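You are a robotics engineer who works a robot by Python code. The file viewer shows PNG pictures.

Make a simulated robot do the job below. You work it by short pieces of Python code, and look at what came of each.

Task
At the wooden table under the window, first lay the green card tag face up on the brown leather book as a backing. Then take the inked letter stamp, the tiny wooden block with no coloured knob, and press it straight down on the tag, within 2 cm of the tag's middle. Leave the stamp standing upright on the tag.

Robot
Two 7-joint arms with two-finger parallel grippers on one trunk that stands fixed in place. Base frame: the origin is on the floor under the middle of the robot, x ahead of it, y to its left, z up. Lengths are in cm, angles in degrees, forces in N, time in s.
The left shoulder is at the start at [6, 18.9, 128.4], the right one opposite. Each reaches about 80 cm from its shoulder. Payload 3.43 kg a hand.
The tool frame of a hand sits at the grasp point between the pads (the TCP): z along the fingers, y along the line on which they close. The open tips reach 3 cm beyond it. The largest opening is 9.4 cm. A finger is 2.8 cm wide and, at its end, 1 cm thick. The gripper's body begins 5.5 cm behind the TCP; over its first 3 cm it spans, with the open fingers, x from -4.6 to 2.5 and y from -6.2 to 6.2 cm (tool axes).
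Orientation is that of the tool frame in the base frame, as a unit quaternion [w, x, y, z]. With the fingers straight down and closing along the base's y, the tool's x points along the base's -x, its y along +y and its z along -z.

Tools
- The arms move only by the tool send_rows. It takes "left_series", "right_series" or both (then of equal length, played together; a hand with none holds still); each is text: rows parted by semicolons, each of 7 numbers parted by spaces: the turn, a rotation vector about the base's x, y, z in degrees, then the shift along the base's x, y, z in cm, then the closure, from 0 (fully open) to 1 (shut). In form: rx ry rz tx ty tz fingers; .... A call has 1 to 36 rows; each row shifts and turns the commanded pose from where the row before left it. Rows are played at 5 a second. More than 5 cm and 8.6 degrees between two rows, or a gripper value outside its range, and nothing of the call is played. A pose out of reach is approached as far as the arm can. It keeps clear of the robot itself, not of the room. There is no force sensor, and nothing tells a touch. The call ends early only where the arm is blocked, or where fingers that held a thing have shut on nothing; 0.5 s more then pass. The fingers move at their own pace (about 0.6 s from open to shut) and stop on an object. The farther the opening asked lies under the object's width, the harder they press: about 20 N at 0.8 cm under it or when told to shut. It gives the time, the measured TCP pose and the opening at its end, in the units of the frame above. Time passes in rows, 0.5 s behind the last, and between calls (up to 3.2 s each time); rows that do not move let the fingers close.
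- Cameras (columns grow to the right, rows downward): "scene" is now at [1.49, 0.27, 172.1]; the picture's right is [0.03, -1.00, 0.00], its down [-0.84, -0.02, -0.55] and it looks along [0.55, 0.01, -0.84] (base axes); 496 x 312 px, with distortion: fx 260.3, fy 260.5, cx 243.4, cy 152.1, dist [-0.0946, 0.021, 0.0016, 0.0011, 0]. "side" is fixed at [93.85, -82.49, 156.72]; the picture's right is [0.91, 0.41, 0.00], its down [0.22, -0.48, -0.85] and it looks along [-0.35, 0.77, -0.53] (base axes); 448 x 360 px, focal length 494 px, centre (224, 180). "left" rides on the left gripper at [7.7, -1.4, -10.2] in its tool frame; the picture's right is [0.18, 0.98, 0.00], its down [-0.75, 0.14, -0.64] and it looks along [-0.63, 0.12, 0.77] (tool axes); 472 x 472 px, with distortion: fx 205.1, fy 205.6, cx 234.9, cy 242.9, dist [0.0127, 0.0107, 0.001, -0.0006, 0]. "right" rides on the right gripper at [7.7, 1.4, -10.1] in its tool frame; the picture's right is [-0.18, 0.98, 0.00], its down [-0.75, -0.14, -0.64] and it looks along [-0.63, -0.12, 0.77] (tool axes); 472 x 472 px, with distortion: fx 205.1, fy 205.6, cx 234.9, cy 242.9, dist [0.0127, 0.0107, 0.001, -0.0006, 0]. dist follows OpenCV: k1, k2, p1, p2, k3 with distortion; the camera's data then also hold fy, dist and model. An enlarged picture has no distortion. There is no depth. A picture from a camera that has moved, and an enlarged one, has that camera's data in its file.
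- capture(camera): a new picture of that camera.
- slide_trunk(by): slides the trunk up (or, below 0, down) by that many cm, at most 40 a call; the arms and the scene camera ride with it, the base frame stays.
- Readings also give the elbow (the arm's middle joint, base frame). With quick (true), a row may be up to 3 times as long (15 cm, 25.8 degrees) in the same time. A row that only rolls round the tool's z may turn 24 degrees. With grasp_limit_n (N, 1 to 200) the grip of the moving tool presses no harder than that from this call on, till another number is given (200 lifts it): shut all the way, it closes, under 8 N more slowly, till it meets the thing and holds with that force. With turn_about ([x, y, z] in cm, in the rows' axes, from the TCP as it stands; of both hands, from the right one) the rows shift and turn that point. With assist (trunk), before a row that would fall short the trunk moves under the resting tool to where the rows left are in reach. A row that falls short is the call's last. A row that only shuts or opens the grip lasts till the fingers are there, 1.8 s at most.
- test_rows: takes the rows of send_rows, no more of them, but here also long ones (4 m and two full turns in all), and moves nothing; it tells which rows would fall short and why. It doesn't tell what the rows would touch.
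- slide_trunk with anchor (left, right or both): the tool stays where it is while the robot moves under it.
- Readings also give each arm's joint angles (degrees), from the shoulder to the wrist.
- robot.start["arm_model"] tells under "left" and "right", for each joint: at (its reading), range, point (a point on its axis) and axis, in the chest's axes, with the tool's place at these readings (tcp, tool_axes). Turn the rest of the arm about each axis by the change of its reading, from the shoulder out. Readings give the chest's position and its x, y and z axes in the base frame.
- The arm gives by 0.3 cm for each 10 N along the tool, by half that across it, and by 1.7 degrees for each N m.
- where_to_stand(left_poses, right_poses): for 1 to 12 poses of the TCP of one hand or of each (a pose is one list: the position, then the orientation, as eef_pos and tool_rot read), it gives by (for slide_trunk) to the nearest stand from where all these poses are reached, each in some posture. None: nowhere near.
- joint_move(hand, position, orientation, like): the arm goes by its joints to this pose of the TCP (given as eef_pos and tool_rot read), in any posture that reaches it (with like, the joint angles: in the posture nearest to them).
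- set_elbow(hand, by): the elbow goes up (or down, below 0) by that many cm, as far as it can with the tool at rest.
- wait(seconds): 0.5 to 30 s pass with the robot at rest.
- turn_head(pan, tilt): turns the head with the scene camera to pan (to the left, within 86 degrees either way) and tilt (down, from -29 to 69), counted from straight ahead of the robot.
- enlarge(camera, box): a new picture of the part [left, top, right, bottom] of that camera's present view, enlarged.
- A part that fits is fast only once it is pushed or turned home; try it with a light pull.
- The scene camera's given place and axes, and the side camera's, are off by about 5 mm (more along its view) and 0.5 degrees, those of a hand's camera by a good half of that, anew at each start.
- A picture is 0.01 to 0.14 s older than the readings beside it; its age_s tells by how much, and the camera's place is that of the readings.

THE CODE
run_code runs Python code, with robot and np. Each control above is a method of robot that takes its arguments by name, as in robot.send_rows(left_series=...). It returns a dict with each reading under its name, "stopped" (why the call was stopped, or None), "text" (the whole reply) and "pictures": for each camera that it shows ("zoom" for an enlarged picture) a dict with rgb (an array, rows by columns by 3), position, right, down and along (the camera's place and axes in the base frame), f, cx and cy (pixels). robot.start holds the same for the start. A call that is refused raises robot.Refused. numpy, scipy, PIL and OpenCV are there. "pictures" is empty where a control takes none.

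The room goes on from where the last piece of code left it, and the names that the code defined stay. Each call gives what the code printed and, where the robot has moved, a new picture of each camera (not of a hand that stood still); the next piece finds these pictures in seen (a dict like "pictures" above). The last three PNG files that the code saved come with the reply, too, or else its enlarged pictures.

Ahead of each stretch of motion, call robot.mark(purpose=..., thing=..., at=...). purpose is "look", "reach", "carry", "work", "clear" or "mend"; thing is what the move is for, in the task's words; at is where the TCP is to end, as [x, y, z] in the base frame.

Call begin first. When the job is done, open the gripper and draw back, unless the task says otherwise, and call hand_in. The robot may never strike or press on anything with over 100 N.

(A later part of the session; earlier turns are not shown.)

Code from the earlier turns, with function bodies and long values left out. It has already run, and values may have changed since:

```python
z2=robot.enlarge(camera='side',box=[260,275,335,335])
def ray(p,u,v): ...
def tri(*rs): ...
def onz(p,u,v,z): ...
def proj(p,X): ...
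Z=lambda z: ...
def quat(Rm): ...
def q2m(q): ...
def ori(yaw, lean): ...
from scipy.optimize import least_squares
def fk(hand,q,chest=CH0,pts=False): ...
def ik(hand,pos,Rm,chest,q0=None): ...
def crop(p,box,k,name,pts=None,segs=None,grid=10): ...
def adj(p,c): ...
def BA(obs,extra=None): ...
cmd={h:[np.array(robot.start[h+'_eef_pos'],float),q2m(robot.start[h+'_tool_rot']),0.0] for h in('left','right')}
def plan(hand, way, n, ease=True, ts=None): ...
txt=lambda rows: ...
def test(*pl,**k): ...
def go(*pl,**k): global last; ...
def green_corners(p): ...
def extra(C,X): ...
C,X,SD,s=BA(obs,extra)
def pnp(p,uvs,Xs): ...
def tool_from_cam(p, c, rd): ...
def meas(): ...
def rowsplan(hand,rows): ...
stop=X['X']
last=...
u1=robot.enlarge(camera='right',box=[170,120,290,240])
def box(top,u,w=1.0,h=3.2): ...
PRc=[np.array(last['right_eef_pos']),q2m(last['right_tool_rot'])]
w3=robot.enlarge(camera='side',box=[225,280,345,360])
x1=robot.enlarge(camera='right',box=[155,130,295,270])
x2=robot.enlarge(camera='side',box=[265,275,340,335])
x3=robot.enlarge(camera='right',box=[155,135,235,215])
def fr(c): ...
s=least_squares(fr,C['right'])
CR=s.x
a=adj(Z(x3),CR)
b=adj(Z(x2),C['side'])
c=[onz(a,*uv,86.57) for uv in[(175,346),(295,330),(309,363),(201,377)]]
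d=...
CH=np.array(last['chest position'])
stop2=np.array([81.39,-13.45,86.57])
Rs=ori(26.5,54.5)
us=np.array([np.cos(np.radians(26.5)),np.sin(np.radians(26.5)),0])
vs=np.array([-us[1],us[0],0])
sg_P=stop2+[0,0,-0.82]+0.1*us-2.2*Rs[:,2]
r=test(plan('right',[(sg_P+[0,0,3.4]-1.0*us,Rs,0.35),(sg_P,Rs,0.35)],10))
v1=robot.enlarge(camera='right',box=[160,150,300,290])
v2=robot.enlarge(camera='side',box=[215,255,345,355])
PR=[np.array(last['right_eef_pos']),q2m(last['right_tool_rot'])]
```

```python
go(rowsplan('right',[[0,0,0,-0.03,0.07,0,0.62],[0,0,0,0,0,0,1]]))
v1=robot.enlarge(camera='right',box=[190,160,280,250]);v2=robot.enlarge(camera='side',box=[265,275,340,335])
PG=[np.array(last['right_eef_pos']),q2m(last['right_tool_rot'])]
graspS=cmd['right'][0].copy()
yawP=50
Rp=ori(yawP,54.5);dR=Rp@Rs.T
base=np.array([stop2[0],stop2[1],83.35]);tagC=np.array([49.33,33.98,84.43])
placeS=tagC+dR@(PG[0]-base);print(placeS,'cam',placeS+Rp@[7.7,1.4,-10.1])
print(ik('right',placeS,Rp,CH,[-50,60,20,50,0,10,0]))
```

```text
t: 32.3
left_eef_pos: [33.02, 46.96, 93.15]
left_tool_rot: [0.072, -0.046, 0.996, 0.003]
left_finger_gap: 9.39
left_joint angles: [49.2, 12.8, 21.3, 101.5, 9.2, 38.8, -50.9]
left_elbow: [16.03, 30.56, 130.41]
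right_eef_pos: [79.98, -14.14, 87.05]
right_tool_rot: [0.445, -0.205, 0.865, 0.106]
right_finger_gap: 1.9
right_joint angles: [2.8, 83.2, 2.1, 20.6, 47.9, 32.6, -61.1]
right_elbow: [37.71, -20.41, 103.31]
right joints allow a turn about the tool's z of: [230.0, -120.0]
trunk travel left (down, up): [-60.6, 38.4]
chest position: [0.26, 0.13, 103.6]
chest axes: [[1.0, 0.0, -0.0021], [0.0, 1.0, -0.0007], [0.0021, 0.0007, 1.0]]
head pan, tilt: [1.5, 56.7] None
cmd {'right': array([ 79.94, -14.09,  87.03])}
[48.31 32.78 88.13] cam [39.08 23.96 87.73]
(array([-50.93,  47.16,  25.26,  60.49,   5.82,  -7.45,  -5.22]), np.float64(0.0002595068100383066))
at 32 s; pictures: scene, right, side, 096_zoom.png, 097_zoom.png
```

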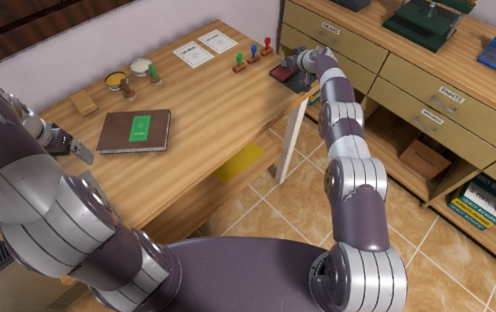

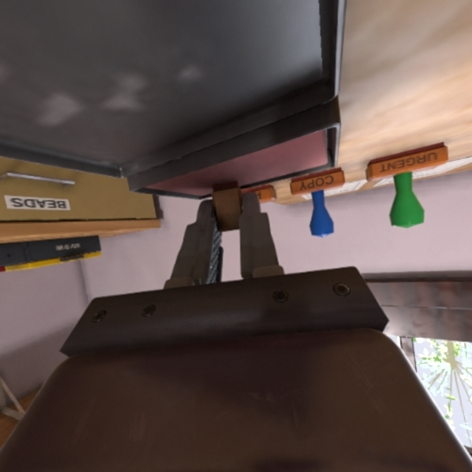

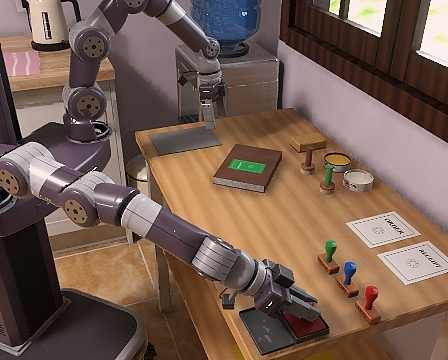

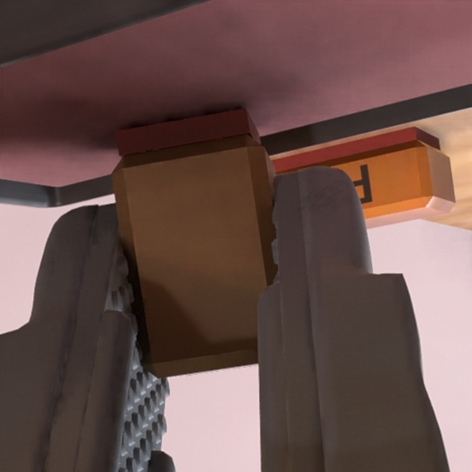

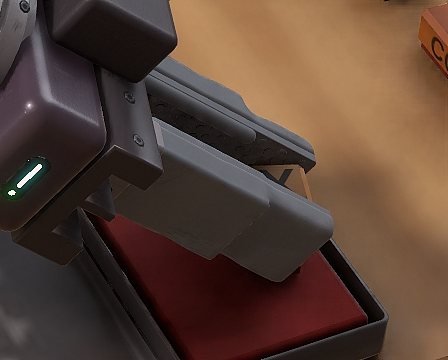

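```python
way=[(graspS+[-0.6,0.3,4.0],Rs,1),(np.array([73,-4,93.5]),ori(31.5,54.5),1),(np.array([52,27.5,93]),ori(47.5,54.5),1),(placeS+[0,0,2.0],Rp,1)]
pl=plan('right',way,24,ts=np.array([0,.13,.32,.85,1]));print(np.abs(pl['rows']).max(0),np.linalg.norm(pl['rows'][:,3:6],axis=1).max())
r=test(pl)
if 'every row is in reach' in r['text']:
    robot.mark(purpose='carry',thing='inked letter stamp',at=[float(x) for x in placeS+[0,0,2.0]])
    go(pl)
    y1=robot.enlarge(camera='right',box=[190,160,280,250]);y2=robot.enlarge(camera='side',box=[205,125,290,193]);y3=robot.enlarge(camera='right',box=[135,100,315,280])
```

```text
[0.   0.   1.57 2.26 3.4  1.02 1.  ] 4.084697836545761
every row is in reach
t: 37.6
left_eef_pos: [33.01, 46.99, 93.14]
left_tool_rot: [0.072, -0.046, 0.996, 0.003]
left_finger_gap: 9.39
left_joint angles: [49.0, 12.7, 21.3, 101.5, 9.1, 38.8, -50.6]
left_elbow: [16.03, 30.56, 130.41]
right_eef_pos: [48.12, 32.82, 90.27]
right_tool_rot: [0.414, -0.377, 0.806, 0.193]
right_finger_gap: 1.9
right_joint angles: [-51.1, 36.8, 44.1, 44.9, 69.4, -0.9, -68.9]
right_elbow: [22.29, 1.39, 115.47]
right joints allow a turn about the tool's z of: [330.0, -160.0]
trunk travel left (down, up): [-60.6, 38.4]
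chest position: [0.04, 0.24, 103.54]
chest axes: [[1.0, 0.0, -0.0011], [0.0, 1.0, -0.0019], [0.0011, 0.0019, 1.0]]
head pan, tilt: [1.5, 56.7] None
cmd {'right': array([48.31, 32.78, 90.13])}
at 38 s; pictures: scene, right, side, 101_zoom.png, 102_zoom.png, 103_zoom.png
```

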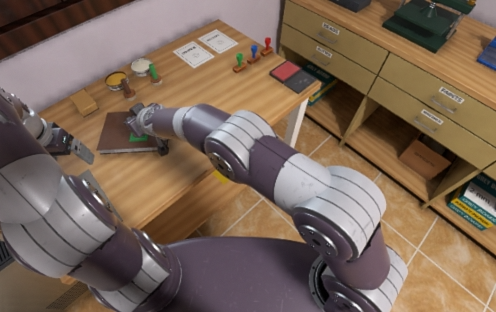

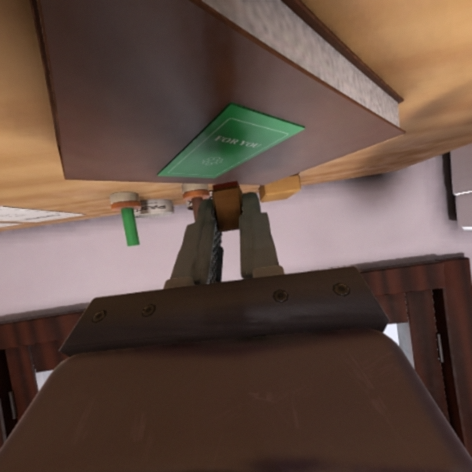

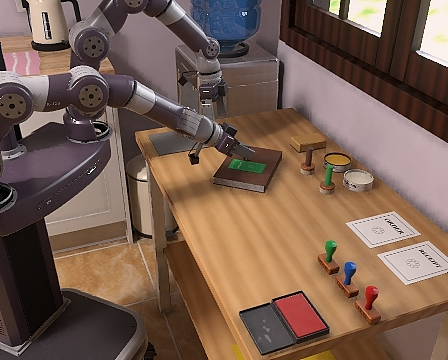

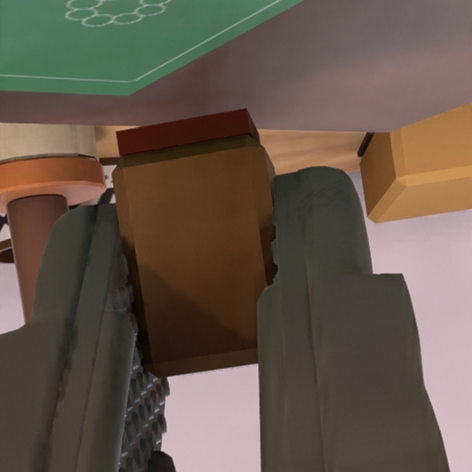

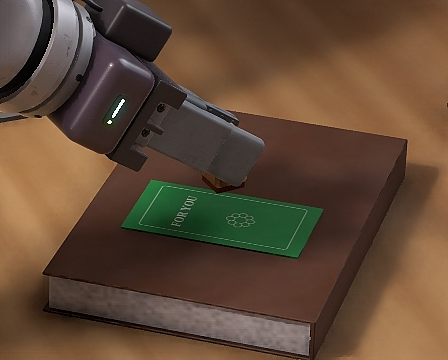

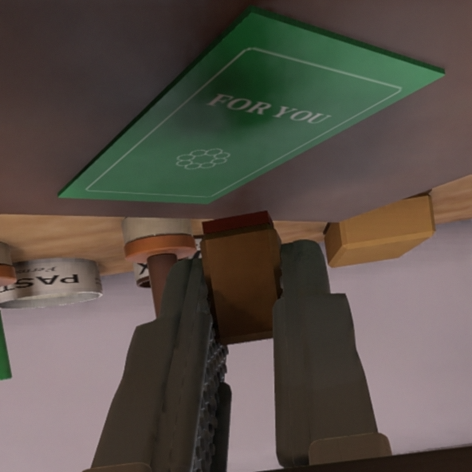

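```python
PR=[np.array(last['right_eef_pos']),q2m(last['right_tool_rot'])]
bt=PG[1].T@(base-PG[0]);print('stamp base',PR[0]+PR[1]@bt,'axis',(PR[1]@PG[1].T)[:,2].round(4).tolist())
a=adj(Z(y3),CR);b=adj(Z(y2),C['side'])
T=[]
for n,u,v in[('B',(253,10),(121,226)),('A',(445,72),(151,179)),('C',(58,197),(298,257)),('D',(208,204),(323,208))]:
    t=tri(ray(a,*u),ray(b,*v));T.append(t[0]);print(n,t)
print(np.mean(T,0))
print('rubber corner',tri(ray(adj(Z(y1),CR),118,132),ray(b,216,194)))
u50=np.array([np.cos(np.radians(50)),np.sin(np.radians(50)),0]);top=PR[0]+PR[1]@bt+[0,0,3.2]
crop(b,(160,120,290,260),6,'a.png',segs=box(top,u50,.85),pts=[tagC,top-[0,0,5.3]])
crop(adj(Z(y1),CR),(0,0,472,472),2,'b.png',segs=box(top,u50,.85),grid=50)
```

```text
stamp base [49.14 34.   86.57] axis [-0.0002, 0.0028, 1.0]
B (array([44.69, 30.66, 84.71]), [np.float64(0.14425111594264506), np.float64(0.14425111594263276)])
A (array([44.18, 35.91, 84.79]), [np.float64(0.07889911271041007), np.float64(0.07889911271042238)])
C (array([54.59, 31.71, 84.65]), [np.float64(0.1684297411520898), np.float64(0.16842974115210205)])
D (array([54.03, 37.08, 84.71]), [np.float64(0.14754119969956697), np.float64(0.14754119969957263)])
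[49.37 33.84 84.71]
rubber corner (array([49.32, 32.81, 86.73]), [np.float64(0.16090054393542005), np.float64(0.16090054393542513)])
at 38 s; pictures: a.png, b.png
```

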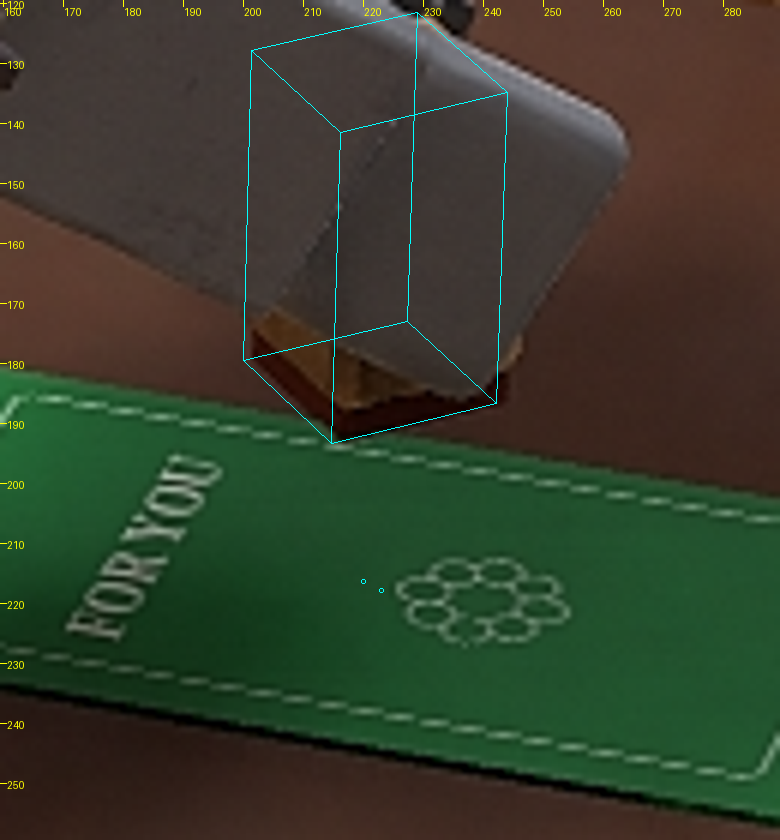

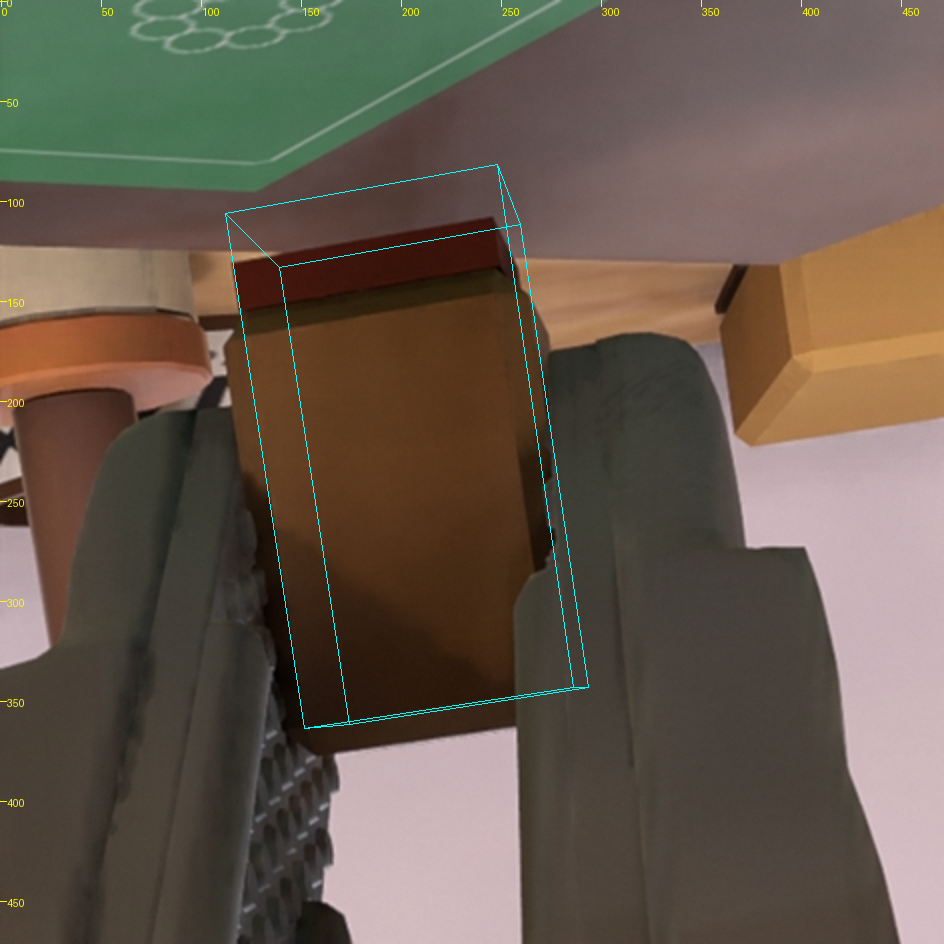

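```python
robot.mark(purpose='work',thing='inked letter stamp',at=[48.4,32.78,87.65])
rows=[[0,0,0,0.1,0,-0.7,1]]+[[0,0,0,0,0,-d,1] for d in(0.6,0.4,0.3,0.2,0.15,0.13,0,0)]
go(rowsplan('right',rows))
y4=robot.enlarge(camera='right',box=[190,160,280,250]);y5=robot.enlarge(camera='side',box=[185,125,290,205]);y6=robot.enlarge(camera='right',box=[135,100,315,280])
```

```text
t: 39.5
left_eef_pos: [33.05, 47.09, 92.88]
left_tool_rot: [0.072, -0.046, 0.996, 0.003]
left_finger_gap: 9.39
left_joint angles: [49.0, 12.8, 21.3, 101.5, 9.1, 38.8, -50.6]
left_elbow: [16.03, 30.56, 130.41]
right_eef_pos: [48.25, 32.93, 88.16]
right_tool_rot: [0.417, -0.377, 0.804, 0.194]
right_finger_gap: 1.9
right_joint angles: [-50.9, 38.3, 50.4, 36.8, 68.5, -0.8, -68.1]
right_elbow: [22.42, 1.01, 112.75]
right joints allow a turn about the tool's z of: [330.0, -160.0]
trunk travel left (down, up): [-60.8, 38.2]
chest position: [0.05, 0.07, 103.59]
chest axes: [[1.0, 0.0, -0.0005], [0.0, 1.0, -0.0017], [0.0005, 0.0017, 1.0]]
head pan, tilt: [1.5, 56.7] None
cmd {'right': array([48.41, 32.78, 87.65])}
at 40 s; pictures: scene, right, side, 106_zoom.png, 107_zoom.png, 108_zoom.png
```

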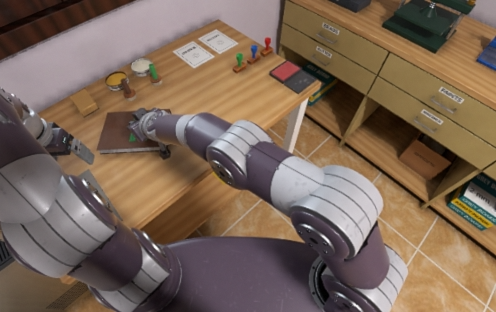

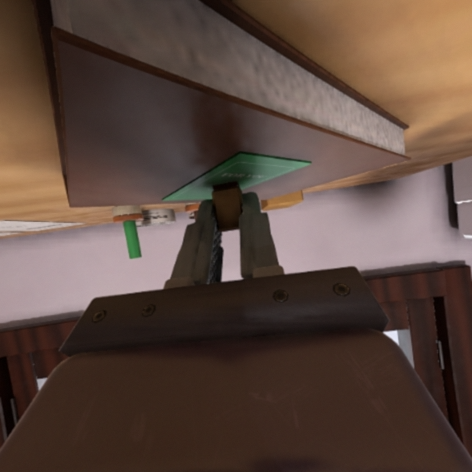

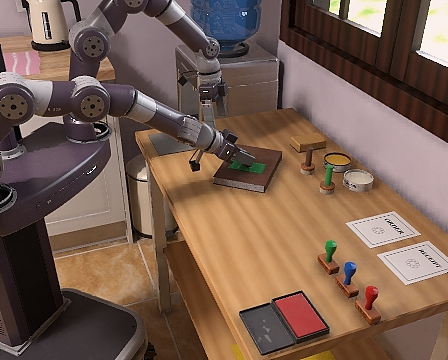

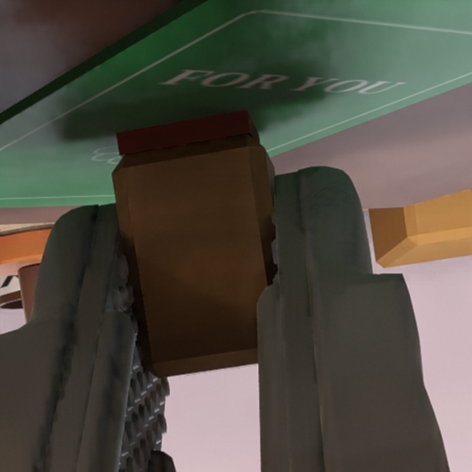

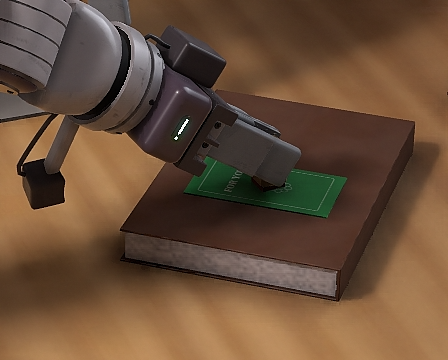

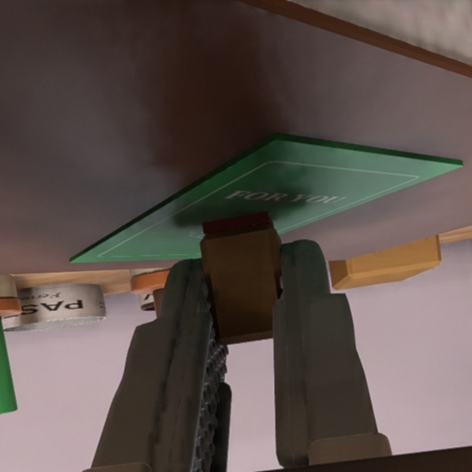

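```python
robot.mark(purpose='work',thing='inked letter stamp',at=[48.4,32.78,87.45])
go(rowsplan('right',[[0,0,0,0,0,-0.1,1],[0,0,0,0,0,-0.1,1],[0,0,0,0,0,0,1]]))
y4=robot.enlarge(camera='right',box=[190,160,280,250]);y5=robot.enlarge(camera='side',box=[210,135,285,195])
```

```text
t: 40.3
left_eef_pos: [33.01, 47.04, 92.93]
left_tool_rot: [0.072, -0.046, 0.996, 0.003]
left_finger_gap: 9.39
left_joint angles: [49.0, 12.8, 21.3, 101.5, 9.1, 38.8, -50.6]
left_elbow: [16.03, 30.56, 130.41]
right_eef_pos: [48.24, 32.92, 88.15]
right_tool_rot: [0.42, -0.376, 0.803, 0.195]
right_finger_gap: 1.9
right_joint angles: [-50.9, 38.2, 51.3, 35.7, 68.4, -0.8, -68.0]
right_elbow: [22.3, 1.07, 112.47]
right joints allow a turn about the tool's z of: [330.0, -160.0]
trunk travel left (down, up): [-60.8, 38.2]
chest position: [0.0, 0.02, 103.59]
chest axes: [[1.0, 0.0, 0.0001], [0.0, 1.0, -0.0012], [-0.0001, 0.0012, 1.0]]
head pan, tilt: [1.5, 56.7] None
cmd {'right': array([48.41, 32.78, 87.45])}
at 40 s; pictures: scene, side, 111_zoom.png, 112_zoom.png
```

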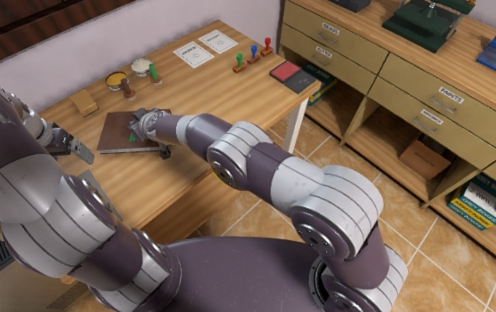

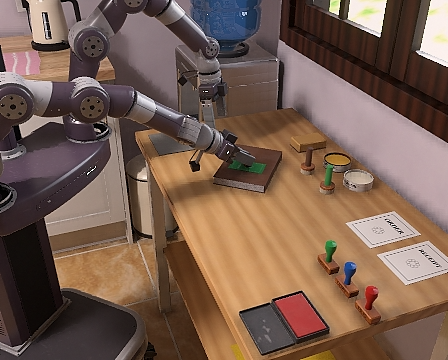

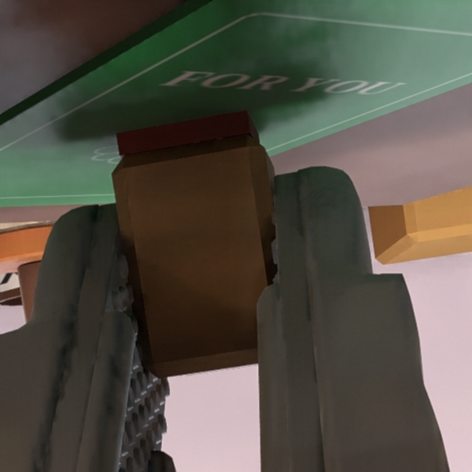

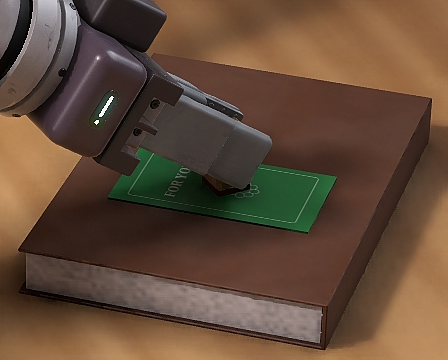

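```python
endP=np.array([48.41,32.78,87.95])+[0,0,10]-8*u50
robot.mark(purpose='clear',thing='inked letter stamp',at=[float(x) for x in endP])
go(rowsplan('right',[[0,0,0,0,0,0.25,1],[0,0,0,0,0,0.25,1],[0,0,0,0,0,0,0.8],[0,0,0,0,0,0,0.6],[0,0,0,0,0,0,0.35]]))
y4=robot.enlarge(camera='right',box=[160,140,300,280])
```

```text
t: 41.8
left_eef_pos: [33.1, 47.1, 92.89]
left_tool_rot: [0.072, -0.046, 0.996, 0.003]
left_finger_gap: 9.39
left_joint angles: [49.0, 12.7, 21.3, 101.5, 9.1, 38.8, -50.6]
left_elbow: [16.03, 30.56, 130.41]
right_eef_pos: [48.28, 32.6, 88.13]
right_tool_rot: [0.416, -0.376, 0.805, 0.195]
right_finger_gap: 6.11
right_joint angles: [-50.8, 38.0, 50.8, 36.7, 68.3, -0.6, -67.9]
right_elbow: [22.22, 1.22, 112.97]
right joints allow a turn about the tool's z of: [330.0, -160.0]
trunk travel left (down, up): [-60.8, 38.2]
chest position: [0.22, 0.3, 103.63]
chest axes: [[1.0, 0.0, -0.0012], [0.0, 1.0, -0.0019], [0.0012, 0.0019, 1.0]]
head pan, tilt: [1.5, 56.7] None
cmd {'right': array([48.41, 32.78, 87.95])}
at 42 s; pictures: scene, right, side, 115_zoom.png
```

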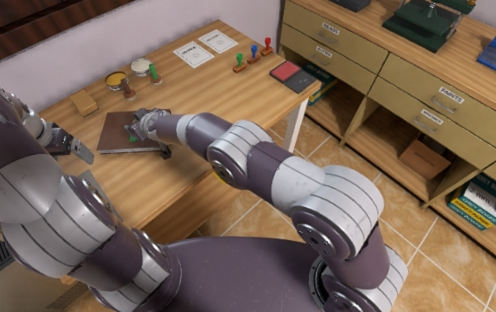

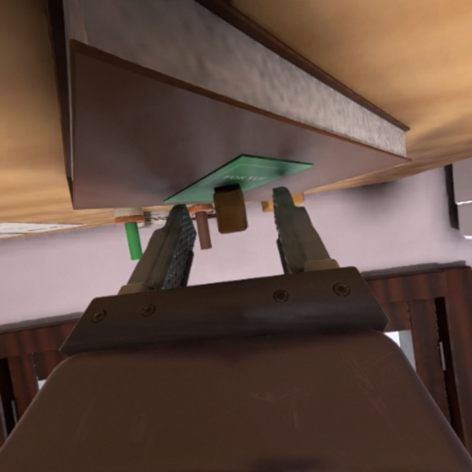

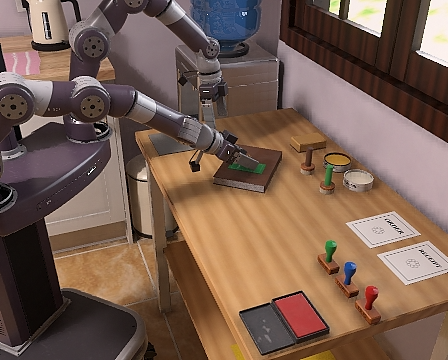

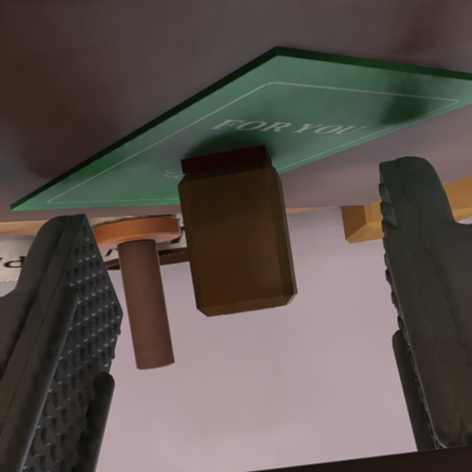

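```python
pl=plan('right',[(cmd['right'][0]+[0,0,4]-1.5*u50,Rp,0.15),(endP,Rp,0)],7)
r=test(pl)
if 'every row is in reach' in r['text']:
    go(pl)
    e1=robot.enlarge(camera='side',box=[210,135,285,195]);e2=robot.enlarge(camera='right',box=[150,40,310,200]);e3=robot.enlarge(camera='side',box=[220,200,420,360])
```

```text
every row is in reach
t: 43.7
left_eef_pos: [33.09, 47.1, 92.88]
left_tool_rot: [0.072, -0.046, 0.996, 0.003]
left_finger_gap: 9.39
left_joint angles: [49.0, 12.9, 21.3, 101.4, 9.1, 38.8, -50.6]
left_elbow: [16.03, 30.56, 130.41]
right_eef_pos: [43.14, 26.65, 98.0]
right_tool_rot: [0.417, -0.376, 0.804, 0.195]
right_finger_gap: 9.21
right_joint angles: [-51.1, 7.0, 58.3, 60.1, 66.3, -0.8, -65.7]
right_elbow: [17.17, -5.07, 122.82]
right joints allow a turn about the tool's z of: [330.0, -160.0]
trunk travel left (down, up): [-60.8, 38.2]
chest position: [0.19, 0.27, 103.63]
chest axes: [[1.0, 0.0, -0.0008], [0.0, 1.0, -0.0016], [0.0008, 0.0016, 1.0]]
head pan, tilt: [1.5, 56.7] None
cmd {'right': array([43.27, 26.65, 97.95])}
at 44 s; pictures: scene, right, side, 119_zoom.png, 120_zoom.png, 121_zoom.png
```

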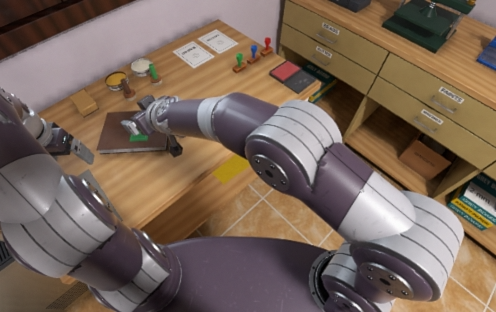

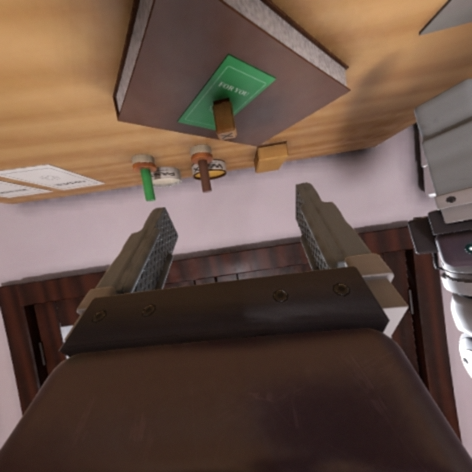

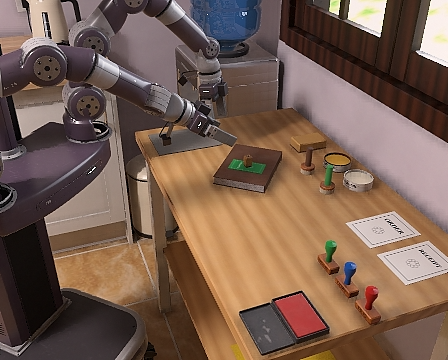

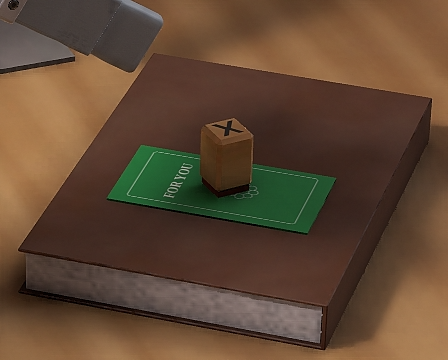

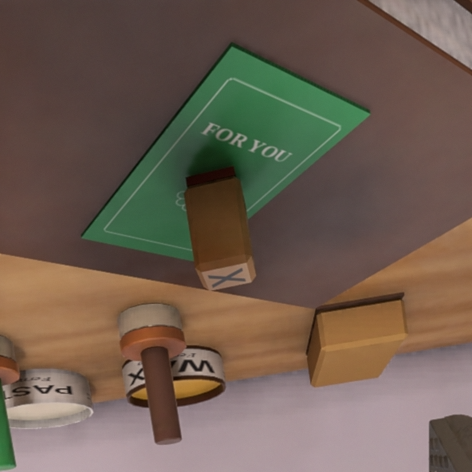

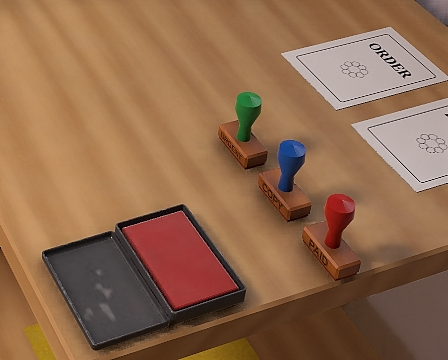

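```python
b=adj(Z(e1),C['side'])
tc=np.mean([onz(b,*uv,84.43) for uv in[(107,197),(141,144),(336,177),(308,232)]],0)
st=onz(b,228,128,84.43+3.2);print(tc,st,np.linalg.norm((st-tc)[:2]),tri(ray(b,228,128),ray(adj(Z(e2),CR),228,277)))
print('pad shift',onz(adj(Z(w3),C['side']),184,139,83.33)-onz(adj(Z(z2),C['side']),54,157,83.33),onz(adj(Z(e3),C['side']),122,227,83.33)-onz(adj(Z(z2),C['side']),54,157,83.33))
```

```text
[49.29 33.96 84.43] [49.42 34.16 87.63] 0.2293891518994954 (array([49.47, 34.07, 87.79]), [np.float64(0.09652282080078278), np.float64(0.09652282080076971)])
pad shift [0.93 0.53 0.  ] [0.95 0.59 0.  ]
at 44 s; pictures: none, as the robot has not moved
```

Request:
hand_in()

```text
Handed in.
```

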